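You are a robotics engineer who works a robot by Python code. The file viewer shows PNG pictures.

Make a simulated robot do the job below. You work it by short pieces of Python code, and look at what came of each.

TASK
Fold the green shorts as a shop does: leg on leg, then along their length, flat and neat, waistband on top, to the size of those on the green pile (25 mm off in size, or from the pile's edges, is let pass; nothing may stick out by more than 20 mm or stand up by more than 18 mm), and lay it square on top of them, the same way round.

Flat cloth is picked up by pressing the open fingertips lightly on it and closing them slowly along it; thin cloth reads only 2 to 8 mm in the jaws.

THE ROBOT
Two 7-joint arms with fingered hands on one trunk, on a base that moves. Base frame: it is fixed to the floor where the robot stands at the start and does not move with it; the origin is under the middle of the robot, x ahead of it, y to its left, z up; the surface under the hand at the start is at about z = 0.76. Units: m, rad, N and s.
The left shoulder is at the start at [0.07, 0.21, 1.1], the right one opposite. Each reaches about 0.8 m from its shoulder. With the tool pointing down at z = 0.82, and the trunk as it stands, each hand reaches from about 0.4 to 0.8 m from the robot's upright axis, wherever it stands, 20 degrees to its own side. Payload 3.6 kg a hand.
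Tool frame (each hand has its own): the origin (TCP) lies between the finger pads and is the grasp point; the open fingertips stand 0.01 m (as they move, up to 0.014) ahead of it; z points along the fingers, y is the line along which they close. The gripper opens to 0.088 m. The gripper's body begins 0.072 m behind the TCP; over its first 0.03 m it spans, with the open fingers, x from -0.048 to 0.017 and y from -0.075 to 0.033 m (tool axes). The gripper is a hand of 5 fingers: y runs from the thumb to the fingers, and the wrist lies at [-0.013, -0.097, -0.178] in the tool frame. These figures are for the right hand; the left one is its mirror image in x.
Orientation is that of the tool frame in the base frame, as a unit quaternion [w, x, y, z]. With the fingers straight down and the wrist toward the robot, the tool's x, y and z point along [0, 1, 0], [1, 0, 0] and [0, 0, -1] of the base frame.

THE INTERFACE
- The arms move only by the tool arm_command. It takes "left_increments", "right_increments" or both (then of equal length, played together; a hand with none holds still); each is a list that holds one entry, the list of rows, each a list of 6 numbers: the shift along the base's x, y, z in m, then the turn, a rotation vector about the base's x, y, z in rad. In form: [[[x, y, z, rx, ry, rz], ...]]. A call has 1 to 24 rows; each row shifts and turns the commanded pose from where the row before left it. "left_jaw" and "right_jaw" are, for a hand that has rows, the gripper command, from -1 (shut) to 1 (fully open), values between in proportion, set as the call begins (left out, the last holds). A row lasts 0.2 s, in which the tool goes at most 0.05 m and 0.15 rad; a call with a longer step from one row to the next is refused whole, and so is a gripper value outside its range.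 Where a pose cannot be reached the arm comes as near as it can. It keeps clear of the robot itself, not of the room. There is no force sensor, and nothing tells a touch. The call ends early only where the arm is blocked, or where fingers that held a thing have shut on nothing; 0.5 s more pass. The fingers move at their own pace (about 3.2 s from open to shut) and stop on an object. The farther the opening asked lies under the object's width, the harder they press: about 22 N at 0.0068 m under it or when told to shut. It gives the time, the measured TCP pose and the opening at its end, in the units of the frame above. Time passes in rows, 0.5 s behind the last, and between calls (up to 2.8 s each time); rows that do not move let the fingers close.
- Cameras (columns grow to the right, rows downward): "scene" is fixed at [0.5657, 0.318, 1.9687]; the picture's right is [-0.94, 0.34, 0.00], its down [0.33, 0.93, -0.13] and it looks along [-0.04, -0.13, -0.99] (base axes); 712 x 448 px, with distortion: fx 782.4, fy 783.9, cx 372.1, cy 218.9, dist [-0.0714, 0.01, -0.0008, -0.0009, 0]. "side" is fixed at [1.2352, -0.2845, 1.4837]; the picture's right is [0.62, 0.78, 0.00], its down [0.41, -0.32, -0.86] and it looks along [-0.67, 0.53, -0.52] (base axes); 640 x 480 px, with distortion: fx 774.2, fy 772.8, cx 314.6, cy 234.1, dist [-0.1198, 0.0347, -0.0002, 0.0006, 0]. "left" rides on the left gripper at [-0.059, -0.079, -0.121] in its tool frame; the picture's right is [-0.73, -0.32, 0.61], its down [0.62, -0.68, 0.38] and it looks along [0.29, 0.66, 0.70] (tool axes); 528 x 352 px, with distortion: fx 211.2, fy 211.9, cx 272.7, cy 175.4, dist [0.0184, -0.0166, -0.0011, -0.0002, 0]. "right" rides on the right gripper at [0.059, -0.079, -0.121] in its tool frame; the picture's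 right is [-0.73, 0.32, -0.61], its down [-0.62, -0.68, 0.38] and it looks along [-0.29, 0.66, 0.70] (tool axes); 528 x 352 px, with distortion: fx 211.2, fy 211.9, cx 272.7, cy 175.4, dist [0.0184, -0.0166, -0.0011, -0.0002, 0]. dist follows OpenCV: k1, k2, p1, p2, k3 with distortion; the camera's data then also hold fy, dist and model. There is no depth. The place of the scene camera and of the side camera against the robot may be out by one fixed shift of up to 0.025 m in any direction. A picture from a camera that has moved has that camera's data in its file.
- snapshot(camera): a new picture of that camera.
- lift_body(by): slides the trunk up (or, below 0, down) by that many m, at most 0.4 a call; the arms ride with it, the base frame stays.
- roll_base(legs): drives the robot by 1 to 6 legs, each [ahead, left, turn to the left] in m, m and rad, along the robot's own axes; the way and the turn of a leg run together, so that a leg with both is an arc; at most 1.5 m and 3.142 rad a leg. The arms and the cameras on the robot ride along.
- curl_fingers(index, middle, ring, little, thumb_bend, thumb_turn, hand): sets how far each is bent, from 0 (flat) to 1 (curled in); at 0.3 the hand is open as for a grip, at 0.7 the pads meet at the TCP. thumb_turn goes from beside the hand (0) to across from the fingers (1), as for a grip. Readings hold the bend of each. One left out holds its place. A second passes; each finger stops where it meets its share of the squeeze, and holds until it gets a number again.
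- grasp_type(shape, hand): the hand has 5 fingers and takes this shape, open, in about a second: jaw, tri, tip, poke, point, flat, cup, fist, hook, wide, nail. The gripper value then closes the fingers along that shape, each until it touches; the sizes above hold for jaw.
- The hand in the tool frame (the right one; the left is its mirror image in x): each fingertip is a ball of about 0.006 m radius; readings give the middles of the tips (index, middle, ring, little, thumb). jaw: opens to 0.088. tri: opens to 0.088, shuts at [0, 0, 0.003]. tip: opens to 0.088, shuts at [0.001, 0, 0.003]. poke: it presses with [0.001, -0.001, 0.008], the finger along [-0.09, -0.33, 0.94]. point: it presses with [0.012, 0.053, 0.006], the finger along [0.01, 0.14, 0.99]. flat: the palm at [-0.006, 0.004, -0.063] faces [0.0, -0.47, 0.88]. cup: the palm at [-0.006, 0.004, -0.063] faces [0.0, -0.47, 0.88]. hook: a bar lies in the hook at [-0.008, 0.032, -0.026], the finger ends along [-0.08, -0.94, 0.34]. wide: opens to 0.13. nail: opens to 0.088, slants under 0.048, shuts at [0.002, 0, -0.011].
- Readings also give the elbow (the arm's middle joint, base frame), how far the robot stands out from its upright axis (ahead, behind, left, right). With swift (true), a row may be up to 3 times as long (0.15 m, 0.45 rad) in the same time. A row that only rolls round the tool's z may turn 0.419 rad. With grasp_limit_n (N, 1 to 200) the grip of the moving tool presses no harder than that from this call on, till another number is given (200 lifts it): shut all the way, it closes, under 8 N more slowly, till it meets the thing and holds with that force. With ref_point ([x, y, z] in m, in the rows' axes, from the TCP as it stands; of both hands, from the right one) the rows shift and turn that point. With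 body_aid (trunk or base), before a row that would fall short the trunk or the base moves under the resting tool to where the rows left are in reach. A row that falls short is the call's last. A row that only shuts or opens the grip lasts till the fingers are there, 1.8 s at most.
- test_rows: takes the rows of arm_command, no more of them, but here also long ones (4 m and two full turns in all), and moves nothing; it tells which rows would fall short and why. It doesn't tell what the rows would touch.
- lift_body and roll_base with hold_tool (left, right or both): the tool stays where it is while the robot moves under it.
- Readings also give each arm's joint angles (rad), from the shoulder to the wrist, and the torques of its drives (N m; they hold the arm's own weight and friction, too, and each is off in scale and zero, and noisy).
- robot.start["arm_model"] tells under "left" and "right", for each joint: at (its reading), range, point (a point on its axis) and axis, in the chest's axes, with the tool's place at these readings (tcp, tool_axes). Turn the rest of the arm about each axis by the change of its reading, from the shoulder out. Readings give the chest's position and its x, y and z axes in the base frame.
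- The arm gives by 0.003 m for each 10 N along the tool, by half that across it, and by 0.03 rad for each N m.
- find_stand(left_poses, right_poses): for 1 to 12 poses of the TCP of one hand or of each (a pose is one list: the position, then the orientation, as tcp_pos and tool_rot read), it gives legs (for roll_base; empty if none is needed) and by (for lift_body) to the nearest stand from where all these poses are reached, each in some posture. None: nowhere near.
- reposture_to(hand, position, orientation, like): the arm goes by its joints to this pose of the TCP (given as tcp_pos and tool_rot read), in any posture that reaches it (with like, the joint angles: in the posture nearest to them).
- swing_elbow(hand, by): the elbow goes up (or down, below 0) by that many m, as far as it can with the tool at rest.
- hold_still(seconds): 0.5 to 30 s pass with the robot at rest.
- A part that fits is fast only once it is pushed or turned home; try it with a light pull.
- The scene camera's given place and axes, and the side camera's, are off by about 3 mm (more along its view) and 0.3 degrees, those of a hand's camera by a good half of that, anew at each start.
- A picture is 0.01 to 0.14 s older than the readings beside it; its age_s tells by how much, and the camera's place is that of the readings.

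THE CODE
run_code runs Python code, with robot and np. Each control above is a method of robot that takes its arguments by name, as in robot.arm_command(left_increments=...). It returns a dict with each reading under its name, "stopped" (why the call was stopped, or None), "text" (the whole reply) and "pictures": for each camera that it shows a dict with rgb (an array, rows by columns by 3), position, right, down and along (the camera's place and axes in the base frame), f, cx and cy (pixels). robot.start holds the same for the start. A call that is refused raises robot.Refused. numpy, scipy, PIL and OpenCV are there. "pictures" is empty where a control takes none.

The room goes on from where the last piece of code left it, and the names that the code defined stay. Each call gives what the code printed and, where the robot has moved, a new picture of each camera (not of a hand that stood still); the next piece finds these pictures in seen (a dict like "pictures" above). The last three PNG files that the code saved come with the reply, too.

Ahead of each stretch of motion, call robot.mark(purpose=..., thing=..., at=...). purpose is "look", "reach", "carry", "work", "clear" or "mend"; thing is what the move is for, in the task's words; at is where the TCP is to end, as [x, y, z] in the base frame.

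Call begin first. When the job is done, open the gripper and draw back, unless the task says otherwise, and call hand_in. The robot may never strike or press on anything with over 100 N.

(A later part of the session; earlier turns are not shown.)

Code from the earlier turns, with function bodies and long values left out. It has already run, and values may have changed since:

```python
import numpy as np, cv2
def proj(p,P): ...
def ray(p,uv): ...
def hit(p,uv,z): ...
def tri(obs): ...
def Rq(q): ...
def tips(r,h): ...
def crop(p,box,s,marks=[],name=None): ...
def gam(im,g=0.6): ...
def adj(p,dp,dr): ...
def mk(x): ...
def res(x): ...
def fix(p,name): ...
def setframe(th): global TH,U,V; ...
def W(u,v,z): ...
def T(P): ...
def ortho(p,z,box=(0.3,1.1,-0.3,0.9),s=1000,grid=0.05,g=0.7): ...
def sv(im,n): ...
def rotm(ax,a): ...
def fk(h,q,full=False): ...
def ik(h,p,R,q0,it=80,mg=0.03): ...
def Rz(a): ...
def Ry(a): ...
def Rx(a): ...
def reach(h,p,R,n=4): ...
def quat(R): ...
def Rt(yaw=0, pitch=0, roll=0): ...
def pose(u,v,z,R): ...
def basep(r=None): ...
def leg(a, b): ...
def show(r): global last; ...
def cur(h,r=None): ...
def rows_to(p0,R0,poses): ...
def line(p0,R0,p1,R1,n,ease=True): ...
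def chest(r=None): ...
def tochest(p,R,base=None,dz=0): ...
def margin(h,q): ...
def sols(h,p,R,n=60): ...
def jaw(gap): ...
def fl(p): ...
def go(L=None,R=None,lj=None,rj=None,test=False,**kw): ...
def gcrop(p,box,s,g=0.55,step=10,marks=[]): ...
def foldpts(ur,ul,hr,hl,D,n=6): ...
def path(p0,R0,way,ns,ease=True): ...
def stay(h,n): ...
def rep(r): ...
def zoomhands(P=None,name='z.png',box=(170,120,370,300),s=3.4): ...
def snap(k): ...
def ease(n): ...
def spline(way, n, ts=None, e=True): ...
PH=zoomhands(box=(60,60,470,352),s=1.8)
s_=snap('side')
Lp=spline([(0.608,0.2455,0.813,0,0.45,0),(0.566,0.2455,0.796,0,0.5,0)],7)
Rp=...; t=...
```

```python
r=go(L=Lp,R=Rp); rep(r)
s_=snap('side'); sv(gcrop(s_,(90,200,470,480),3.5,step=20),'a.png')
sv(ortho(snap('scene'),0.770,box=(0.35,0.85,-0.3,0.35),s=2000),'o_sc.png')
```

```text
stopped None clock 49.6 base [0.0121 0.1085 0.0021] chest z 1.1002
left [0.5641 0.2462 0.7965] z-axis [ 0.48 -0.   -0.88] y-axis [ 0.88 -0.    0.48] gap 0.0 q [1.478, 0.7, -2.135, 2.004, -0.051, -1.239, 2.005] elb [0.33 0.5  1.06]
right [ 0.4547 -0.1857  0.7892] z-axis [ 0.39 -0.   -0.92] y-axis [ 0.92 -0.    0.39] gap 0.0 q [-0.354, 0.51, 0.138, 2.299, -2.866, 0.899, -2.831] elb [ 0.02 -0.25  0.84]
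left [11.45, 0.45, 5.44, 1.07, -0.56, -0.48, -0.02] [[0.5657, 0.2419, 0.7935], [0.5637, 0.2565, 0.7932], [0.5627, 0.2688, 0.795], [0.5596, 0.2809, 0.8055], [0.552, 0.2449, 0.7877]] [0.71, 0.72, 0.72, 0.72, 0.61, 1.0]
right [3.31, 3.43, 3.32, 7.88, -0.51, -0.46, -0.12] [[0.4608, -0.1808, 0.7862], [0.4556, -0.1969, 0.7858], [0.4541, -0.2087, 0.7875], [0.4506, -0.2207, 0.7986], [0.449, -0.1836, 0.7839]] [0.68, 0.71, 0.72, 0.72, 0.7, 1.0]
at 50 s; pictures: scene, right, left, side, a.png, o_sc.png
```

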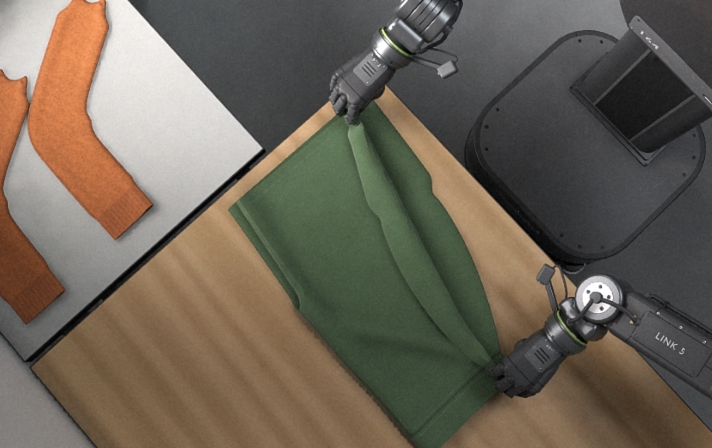

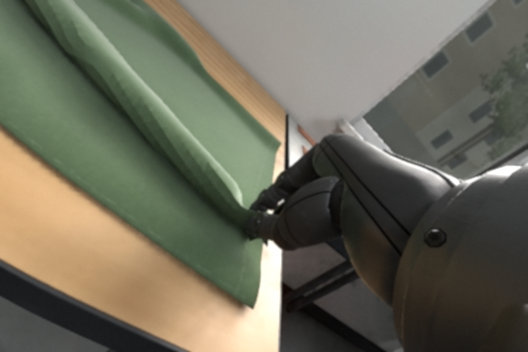

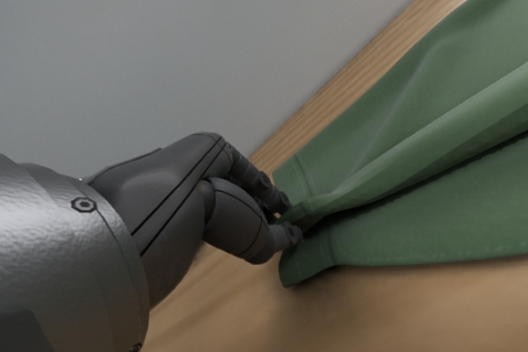

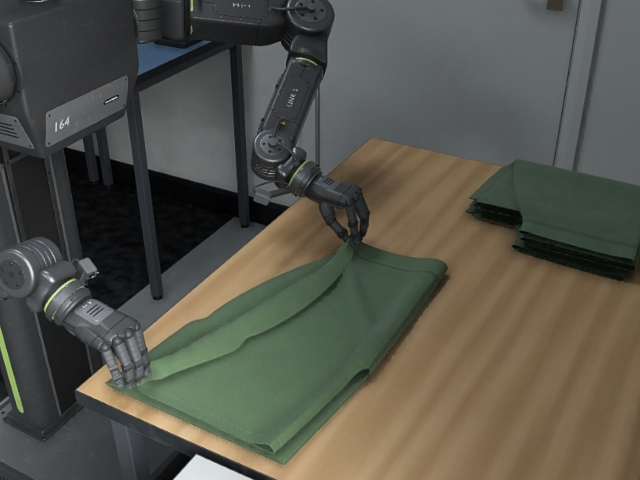

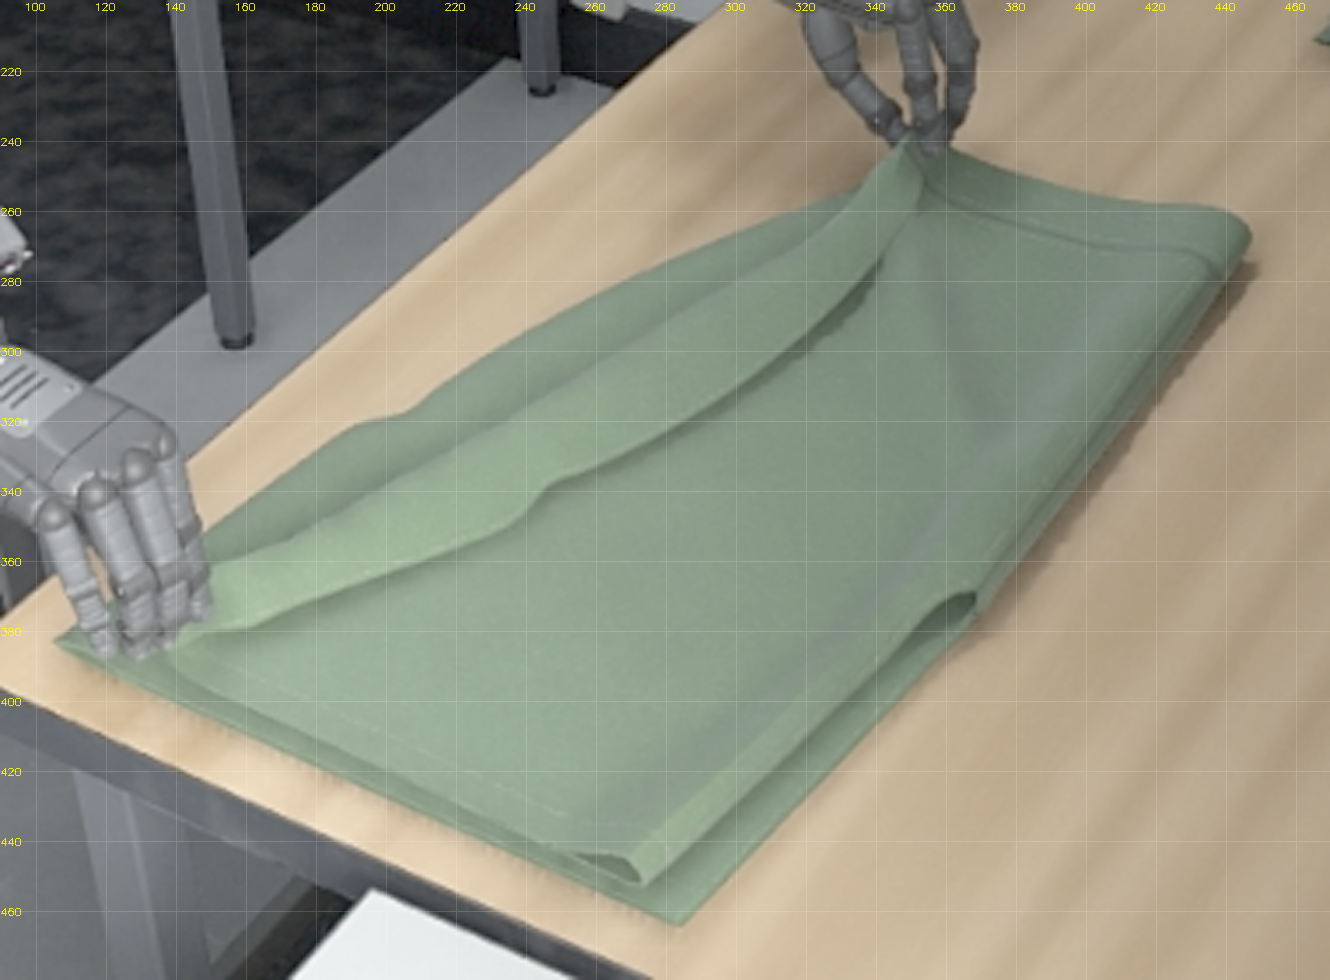

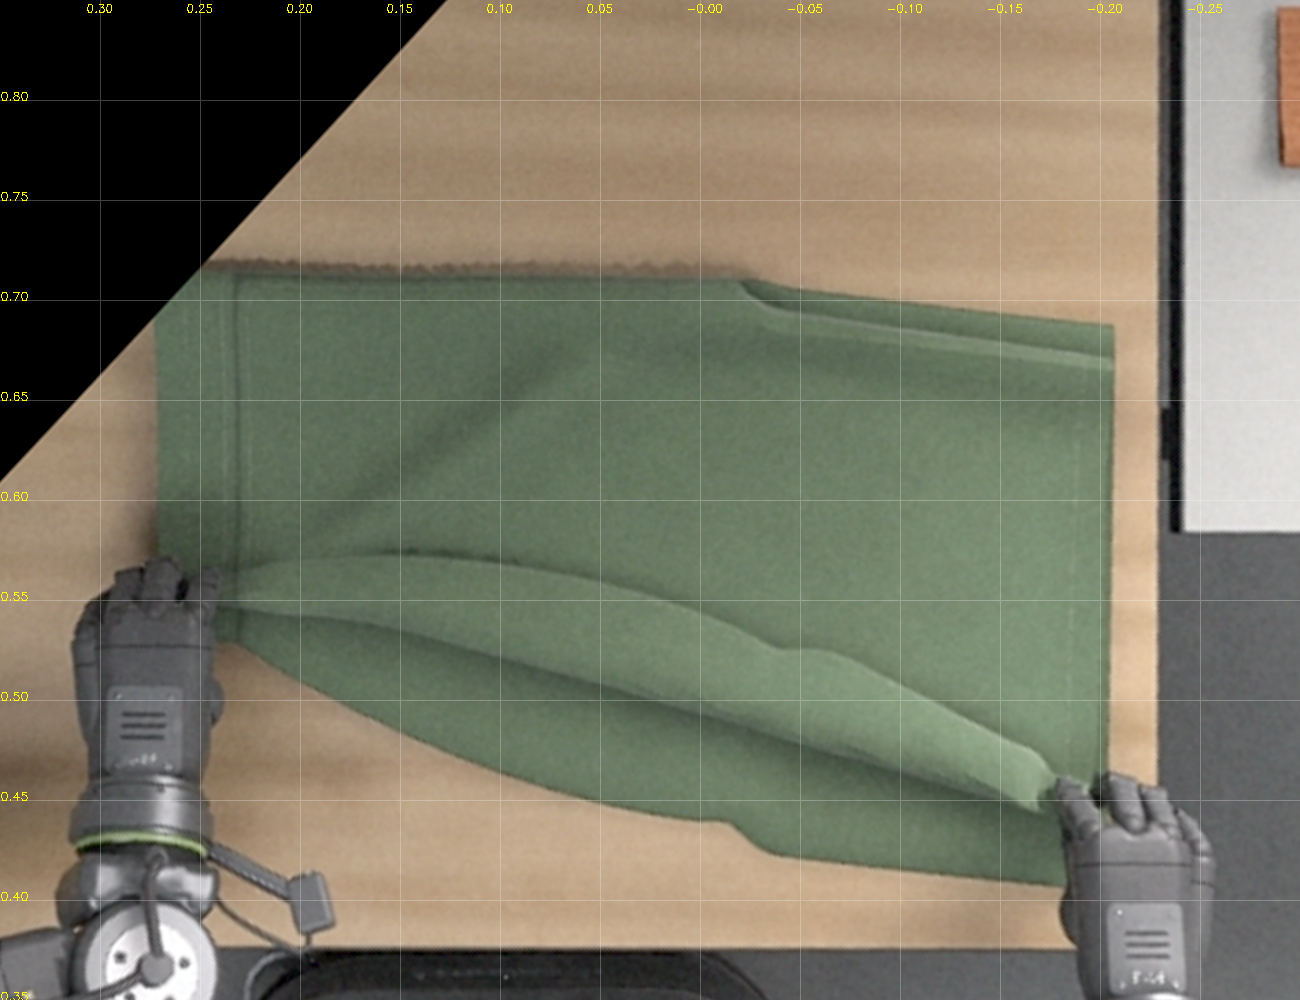

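```python
robot.mark(purpose='clear',thing='green shorts',at=fl(W(0.44,-0.187,0.80)))
Lp=spline([(0.566,0.2455,0.796,0,0.5,0),(0.562,0.2455,0.805,0,0.42,0)],7)
Rp=spline([(0.455,-0.187,0.788,0,0.4,0),(0.455,-0.187,0.796,0,0.32,0)],7)
r=go(L=Lp,R=Rp,lj=jaw(0.04),rj=jaw(0.04)); rep(r)
s_=snap('side'); sv(gcrop(s_,(90,200,470,480),3.5,step=20),'a.png')
sv(ortho(snap('scene'),0.770,box=(0.35,0.85,-0.3,0.35),s=2000),'o_sc.png')
```

```text
stopped None clock 52.2 base [0.0121 0.1085 0.0021] chest z 1.1004
left [0.5608 0.2458 0.8046] z-axis [ 0.41 -0.   -0.91] y-axis [ 0.91 -0.    0.41] gap 0.0398 q [1.525, 0.714, -2.117, 2.026, 0.075, -1.203, 1.948] elb [0.33 0.5  1.07]
right [ 0.4542 -0.1859  0.7973] z-axis [ 0.32  0.   -0.95] y-axis [0.95 0.   0.32] gap 0.0407 q [-0.307, 0.642, 0.098, 2.314, -2.824, 1.009, -2.719] elb [ 0.04 -0.29  0.86]
left [11.24, -0.26, 5.87, 0.69, -0.66, -0.2, 0.01] [[0.5859, 0.2412, 0.8114], [0.5852, 0.2541, 0.8124], [0.5856, 0.2688, 0.8157], [0.5827, 0.2815, 0.8254], [0.5371, 0.2457, 0.7909]] [0.52, 0.52, 0.52, 0.52, 0.52, 1.0]
right [4.96, 4.22, 3.83, 7.42, -0.49, -0.54, -0.1] [[0.4797, -0.1814, 0.8031], [0.4806, -0.1954, 0.8026], [0.4792, -0.2091, 0.8062], [0.4776, -0.2222, 0.8169], [0.4292, -0.1863, 0.7868]] [0.52, 0.52, 0.52, 0.52, 0.51, 1.0]
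at 52 s; pictures: scene, right, left, side, a.png, o_sc.png
```

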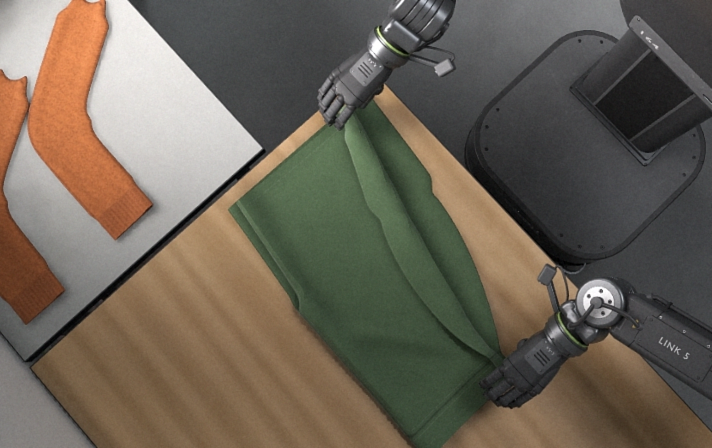

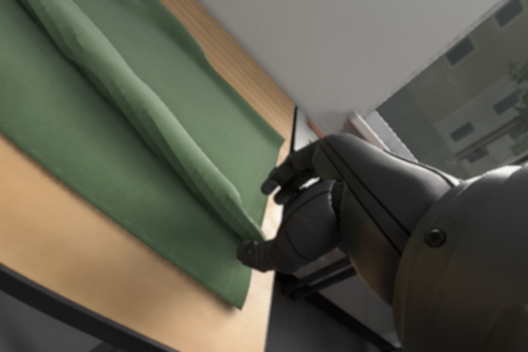

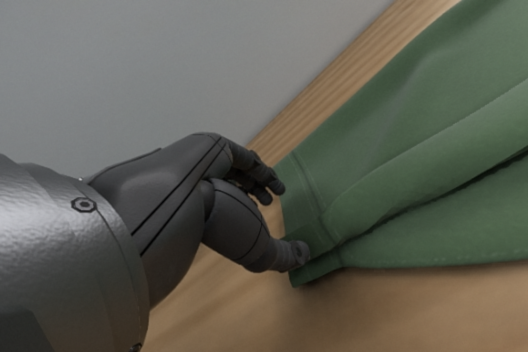

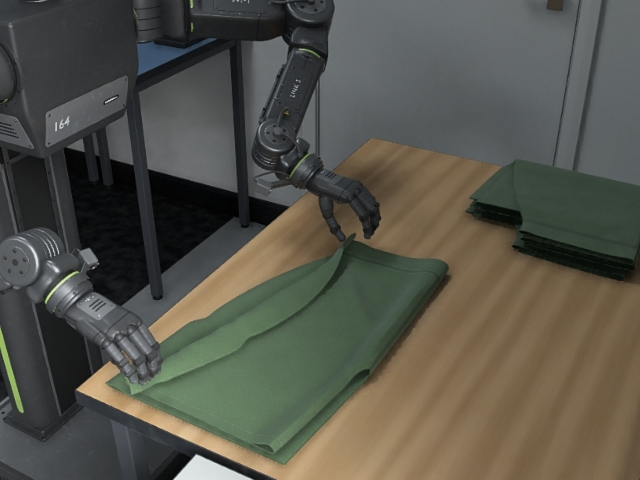

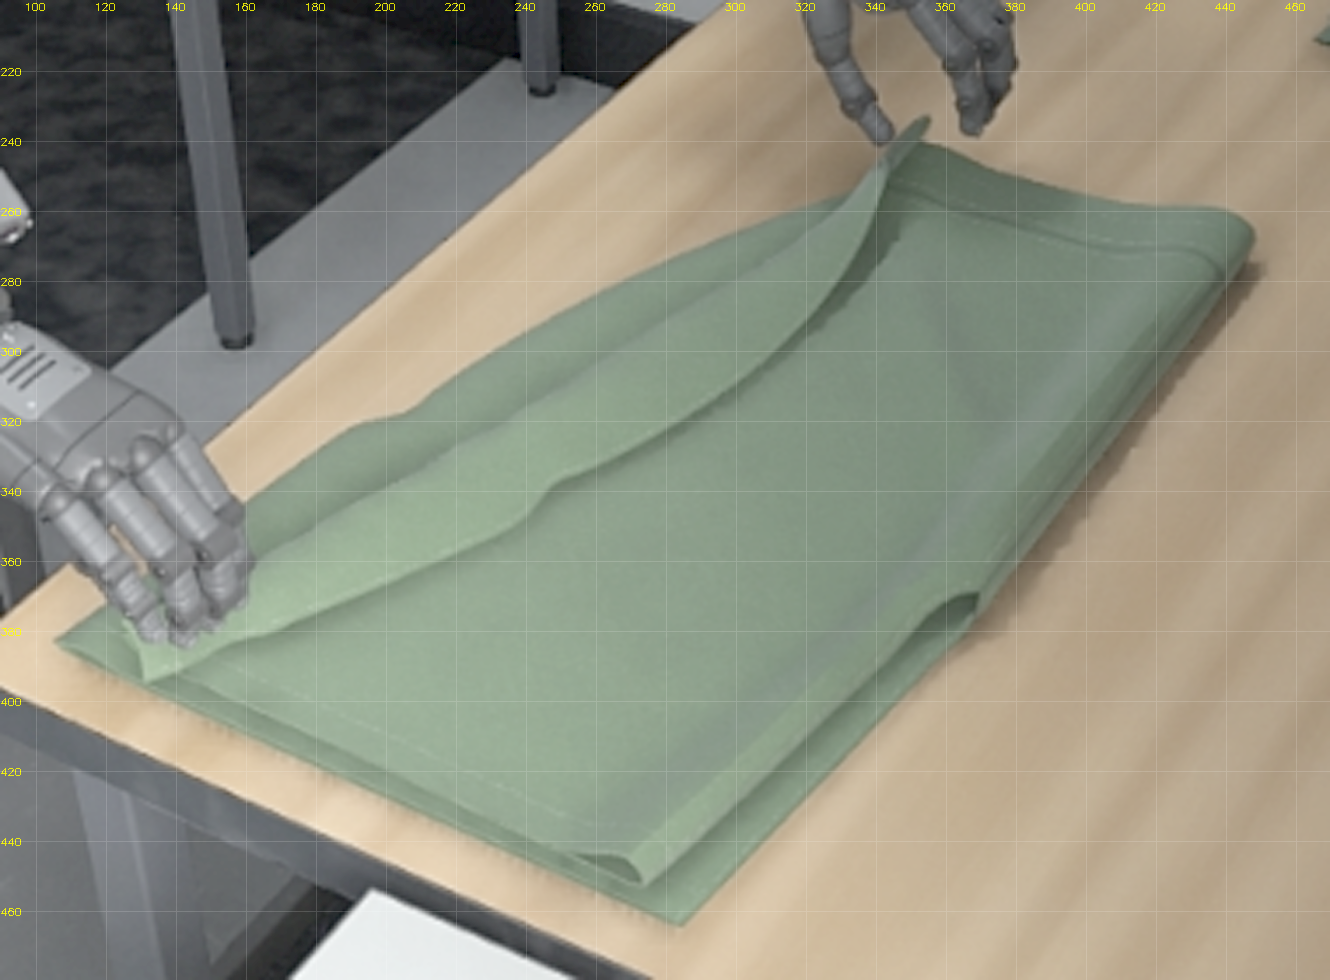

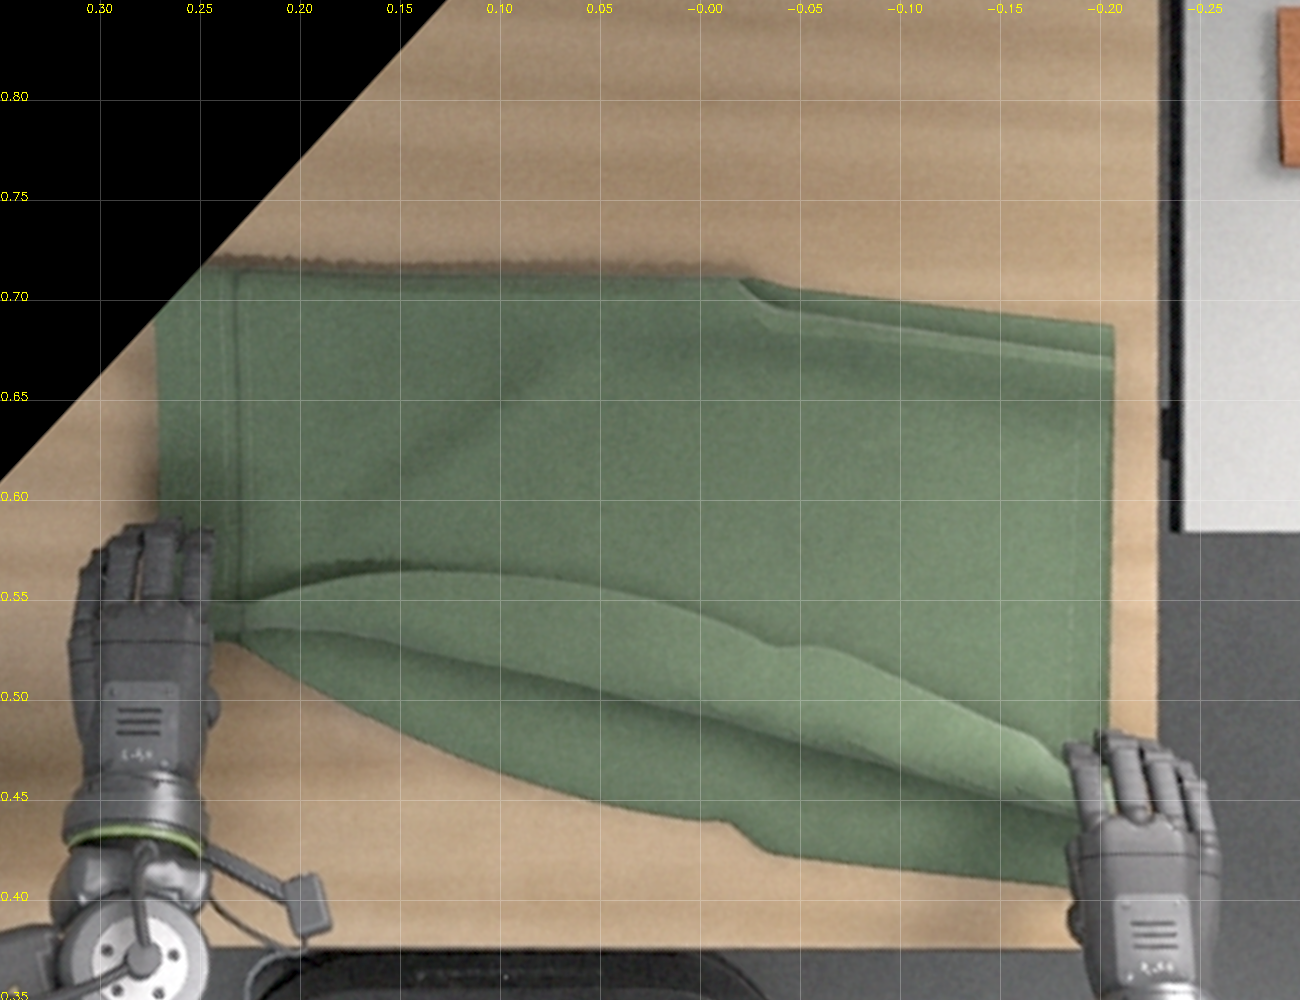

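```python
sN=snap('side'); cN=snap('scene'); rN=robot.snapshot(camera='right')['pictures']['right']; lN=robot.snapshot(camera='left')['pictures']['left']
sv(gcrop(sN,(150,380,310,470),9,step=10),'a.png')
sv(gcrop(cN,(220,110,400,260),8,step=10),'b.png')
sv(np.hstack([gam(crop(lN,(250,0,528,352),2.7),0.6),gam(crop(rN,(20,0,300,352),2.7),0.6)]),'z.png')
```

```text
at 52 s; pictures: a.png, b.png, z.png
```

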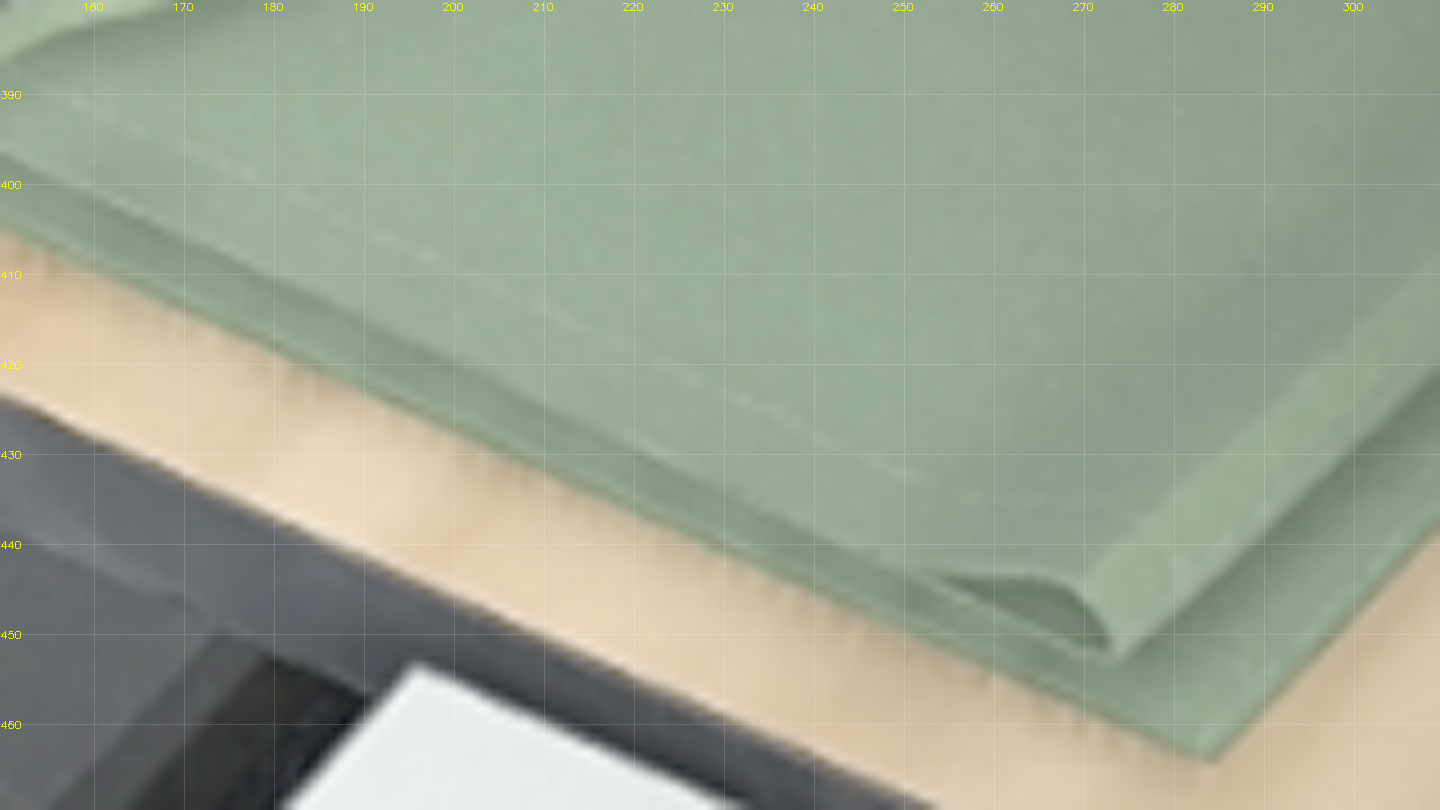

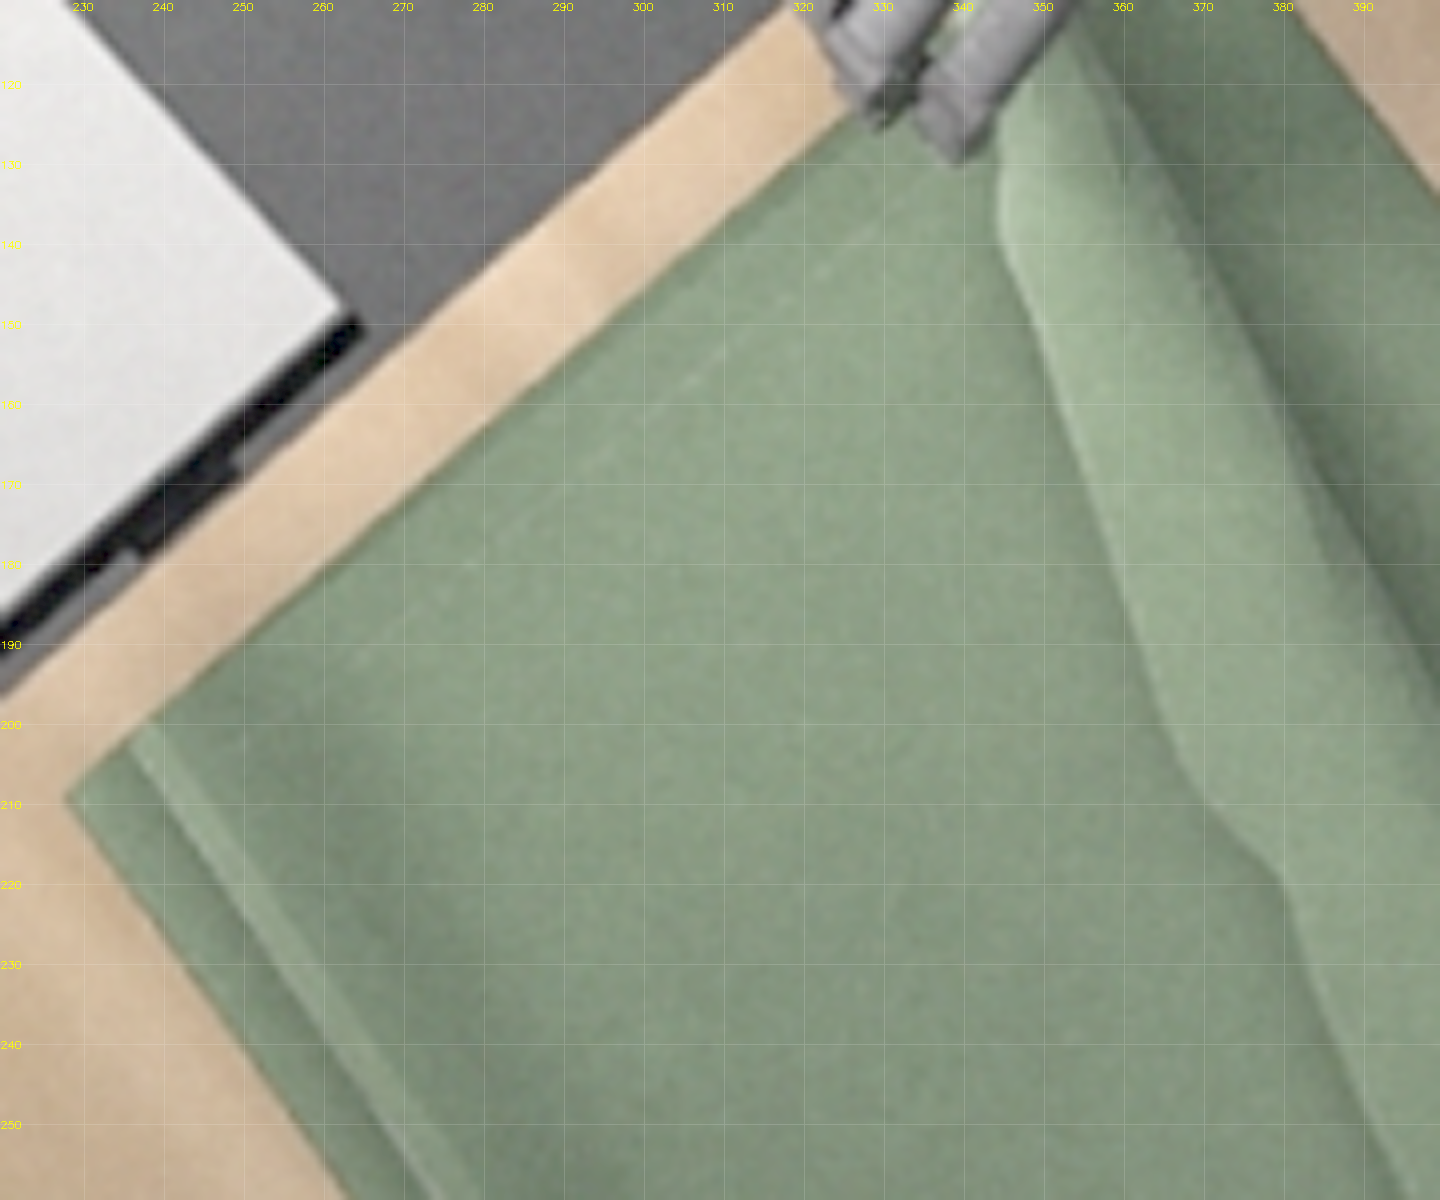

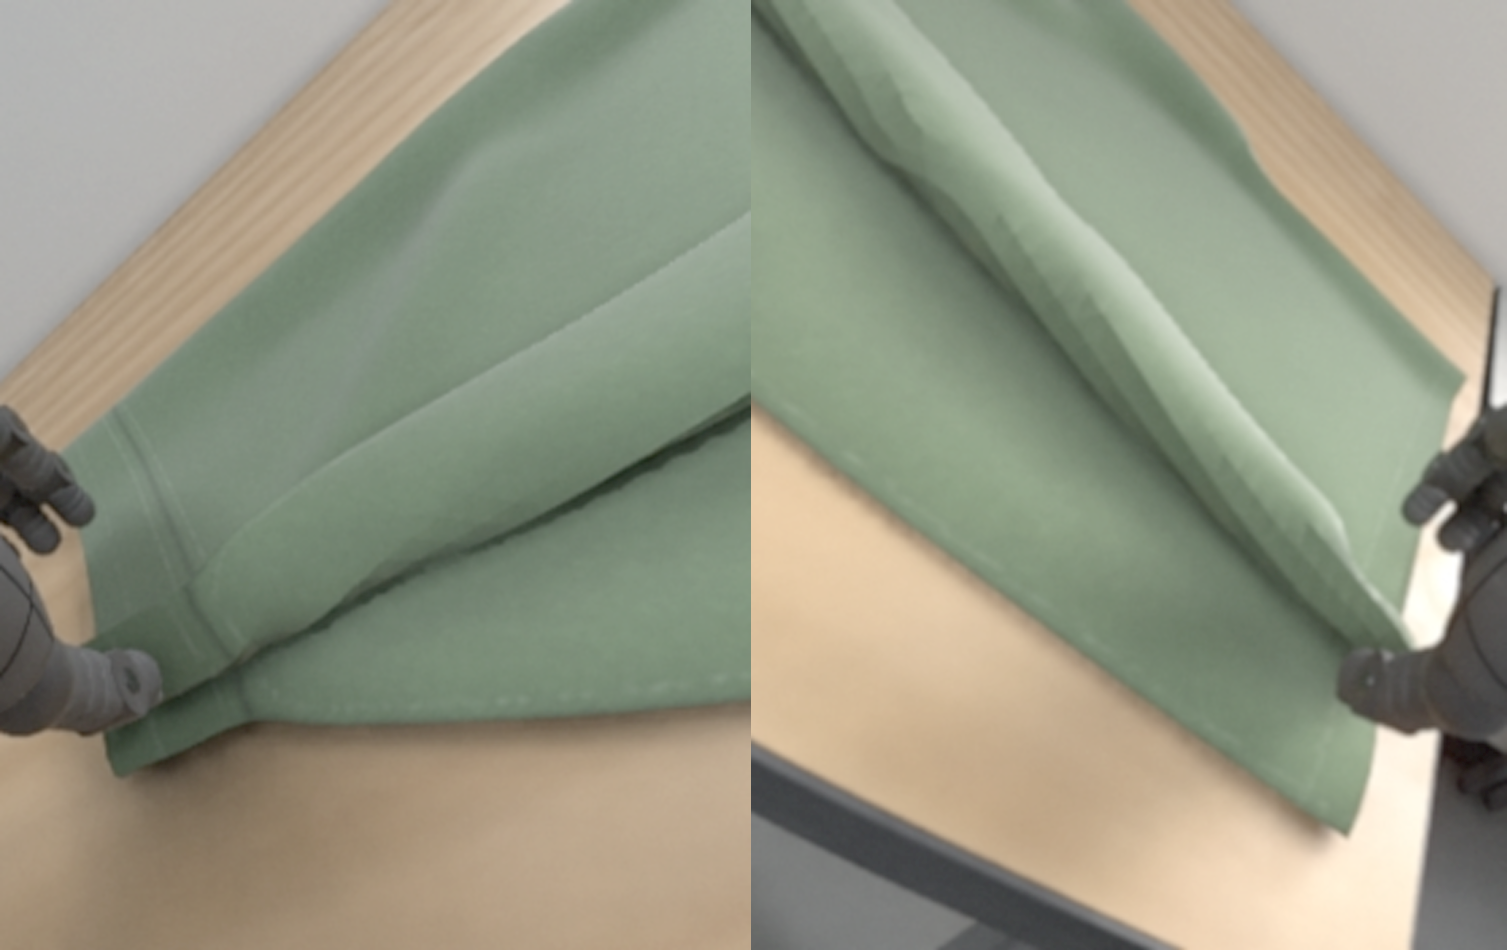

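```python
for k,ob in {'lower inner corner':[(sN,(284,464)),(cN,(227.5,209.3))],'upper inner corner':[(sN,(273.5,453)),(cN,(235.5,202.5))],
 'flap notch1':[(sN,(90+545/3.5-.5,200+488/3.5-.5)),(cN,(380,220))],'flap notch2':[(sN,(90+505/3.5-.5,200+527/3.5-.5)),(cN,(369,208))]}.items():
    X,e=tri(ob); print(k,np.round(T(X),4),e)
for z in [0.763,0.766,0.769,0.772]:
    print(z,'stitch side',np.round(T(hit(sN,(197,408),z)),4),'scene',np.round(T(hit(cN,(305.5,157.3),z)),4),' edge side',np.round(T(hit(sN,(200,420.5),z)),4),'scene',np.round(T(hit(cN,(290,154),z)),4))
def tcp_for(tip,yaw,pitch,roll,off):
    R=Rt(yaw,pitch,roll); return tuple(T(W(*tip)-R@np.array(off)))+(yaw,pitch,roll)
offL=(0.009,0.0505,0.003); offR=(-0.009,0.05,0.003); pt=-0.35
Lw=[(0.562,0.2455,0.805,0,0.42,0),(0.562,0.235,0.84,0,0.25,0),tcp_for((0.59,0.115,0.81),0,pt,0,offL),tcp_for((0.587,0.11,0.778),0,pt,0,offL)]
Rw=[(0.455,-0.187,0.796,0,0.32,0),(0.46,-0.18,0.83,0,0.2,0),tcp_for((0.535,-0.105,0.81),0,pt,0,offR),tcp_for((0.532,-0.10,0.778),0,pt,0,offR)]
La=spline(Lw,15,ts=[0,0.25,0.8,1]); Ra=spline(Rw,15,ts=[0,0.25,0.8,1])
Lw2=[Lw[-1],tcp_for((0.53,0.11,0.778),0,pt,0,offL),tcp_for((0.48,0.11,0.785),0,pt,0,offL)]
Rw2=[Rw[-1],tcp_for((0.478,-0.10,0.778),0,pt,0,offR),tcp_for((0.432,-0.10,0.785),0,pt,0,offR)]
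Lb=spline(Lw2,9); Rb=spline(Rw2,9)
t=go(L=La+Lb,R=Ra+Rb,test=True)
```

```text
lower inner corner [ 0.6874 -0.2075  0.7652] [array([0.2, 0. ]), array([ 0.1, -0.1])]
upper inner corner [ 0.6714 -0.2051  0.7735] [array([-0., -0.]), array([0., 0.])]
flap notch1 [ 0.5255 -0.0367  0.7717] [array([1.2, 0.1]), array([ 0.4, -1.1])]
flap notch2 [ 0.5241 -0.0624  0.7693] [array([2. , 0.2]), array([ 0.6, -1.8])]
0.763 stitch side [ 0.5395 -0.178   0.763 ] scene [ 0.5447 -0.187   0.763 ]  edge side [ 0.5561 -0.1946  0.763 ] scene [ 0.5589 -0.2072  0.763 ]
0.766 stitch side [ 0.5416 -0.1804  0.766 ] scene [ 0.5449 -0.1863  0.766 ]  edge side [ 0.5581 -0.197   0.766 ] scene [ 0.5591 -0.2065  0.766 ]
0.769 stitch side [ 0.5436 -0.1828  0.769 ] scene [ 0.5452 -0.1857  0.769 ]  edge side [ 0.5601 -0.1993  0.769 ] scene [ 0.5593 -0.2058  0.769 ]
0.772 stitch side [ 0.5457 -0.1852  0.772 ] scene [ 0.5454 -0.185   0.772 ]  edge side [ 0.5621 -0.2017  0.772 ] scene [ 0.5596 -0.2051  0.772 ]
every row is in reach
left fingertips at the last pose, as now bent (base frame): [[0.38, 0.268, 0.793], [0.375, 0.281, 0.794], [0.372, 0.294, 0.796], [0.37, 0.308, 0.805], [0.333, 0.253, 0.812]]
right fingertips at the last pose, as now bent (base frame): [[0.409, 0.083, 0.794], [0.415, 0.07, 0.794], [0.421, 0.058, 0.797], [0.432, 0.048, 0.807], [0.366, 0.059, 0.813]]
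at 52 s; pictures: scene, side
```

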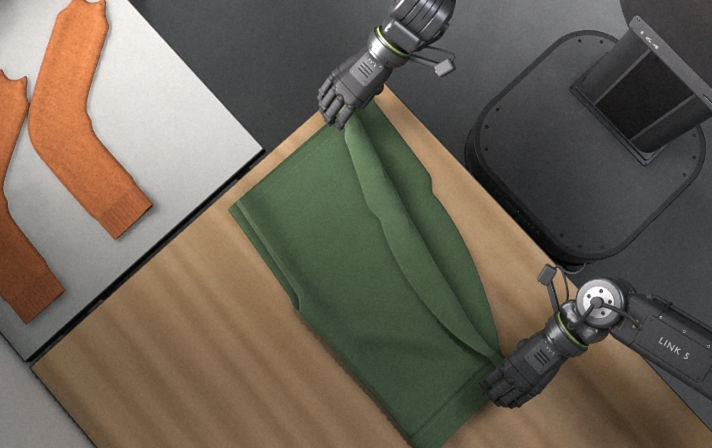

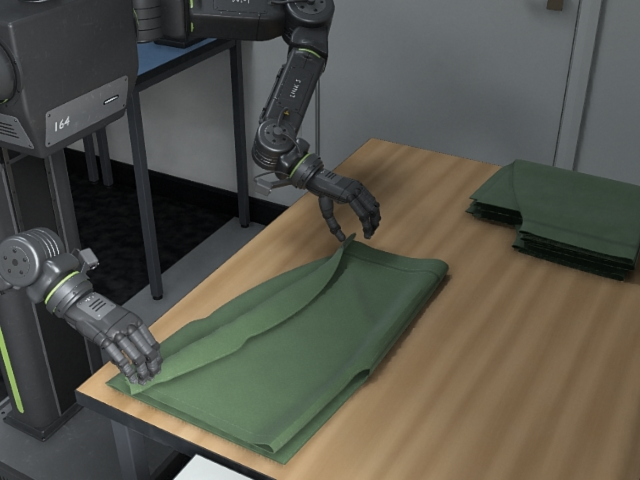

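```python
Lw[-1]=tcp_for((0.587,0.11,0.779),0,pt,0,offL); Rw[-1]=tcp_for((0.532,-0.10,0.779),0,pt,0,offR)
La=spline(Lw,15,ts=[0,0.25,0.8,1]); Ra=spline(Rw,15,ts=[0,0.25,0.8,1])
robot.mark(purpose='mend',thing='green shorts, turned edge of the upper leg',at=fl(Ra[-1][0]))
r=go(L=La,R=Ra,lj=1,rj=1); rep(r)
def views(sbox=(90,200,470,480),z=0.772,box=(0.35,0.85,-0.3,0.35),hb=(140,100,400,352)):
    global sN,cN,PH
    sN=snap('side'); sv(gcrop(sN,sbox,1330/(sbox[2]-sbox[0]),step=20),'a.png')
    cN=snap('scene'); sv(ortho(cN,z,box=box,s=1300/(box[3]-box[2])),'o_sc.png')
    PH=zoomhands(box=hb,s=700/(hb[2]-hb[0]))
views()
```

```text
stopped None clock 55.8 base [0.0121 0.1085 0.0021] chest z 1.1007
left [0.5399 0.1009 0.7996] z-axis [-0.34  0.   -0.94] y-axis [ 0.94  0.   -0.34] gap 0.0823 q [1.614, 0.216, -1.953, 1.464, 1.346, -1.122, 1.347] elb [0.39 0.36 1.1 ]
right [ 0.4852 -0.0907  0.8001] z-axis [-0.35 -0.   -0.94] y-axis [ 0.94 -0.   -0.35] gap 0.0829 q [1.281, 0.948, -1.534, 1.951, -2.065, 1.3, -2.075] elb [ 0.28 -0.33  1.04]
left [13.96, 0.06, 5.92, -0.7, -0.3, 0.08, 0.05] [[0.5822, 0.0961, 0.7802], [0.5862, 0.1097, 0.7797], [0.5876, 0.1245, 0.7824], [0.5888, 0.1365, 0.7984], [0.4919, 0.1006, 0.8153]] [0.32, 0.3, 0.3, 0.33, 0.34, 0.98]
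right [16.93, 1.81, 6.99, 2.65, -0.58, -0.2, -0.05] [[0.5319, -0.0858, 0.7813], [0.5311, -0.1003, 0.7802], [0.5332, -0.1138, 0.7822], [0.5353, -0.1269, 0.7993], [0.4376, -0.0909, 0.816]] [0.3, 0.3, 0.3, 0.3, 0.34, 0.97]
at 56 s; pictures: scene, right, left, side, a.png, o_sc.png, z.png
```

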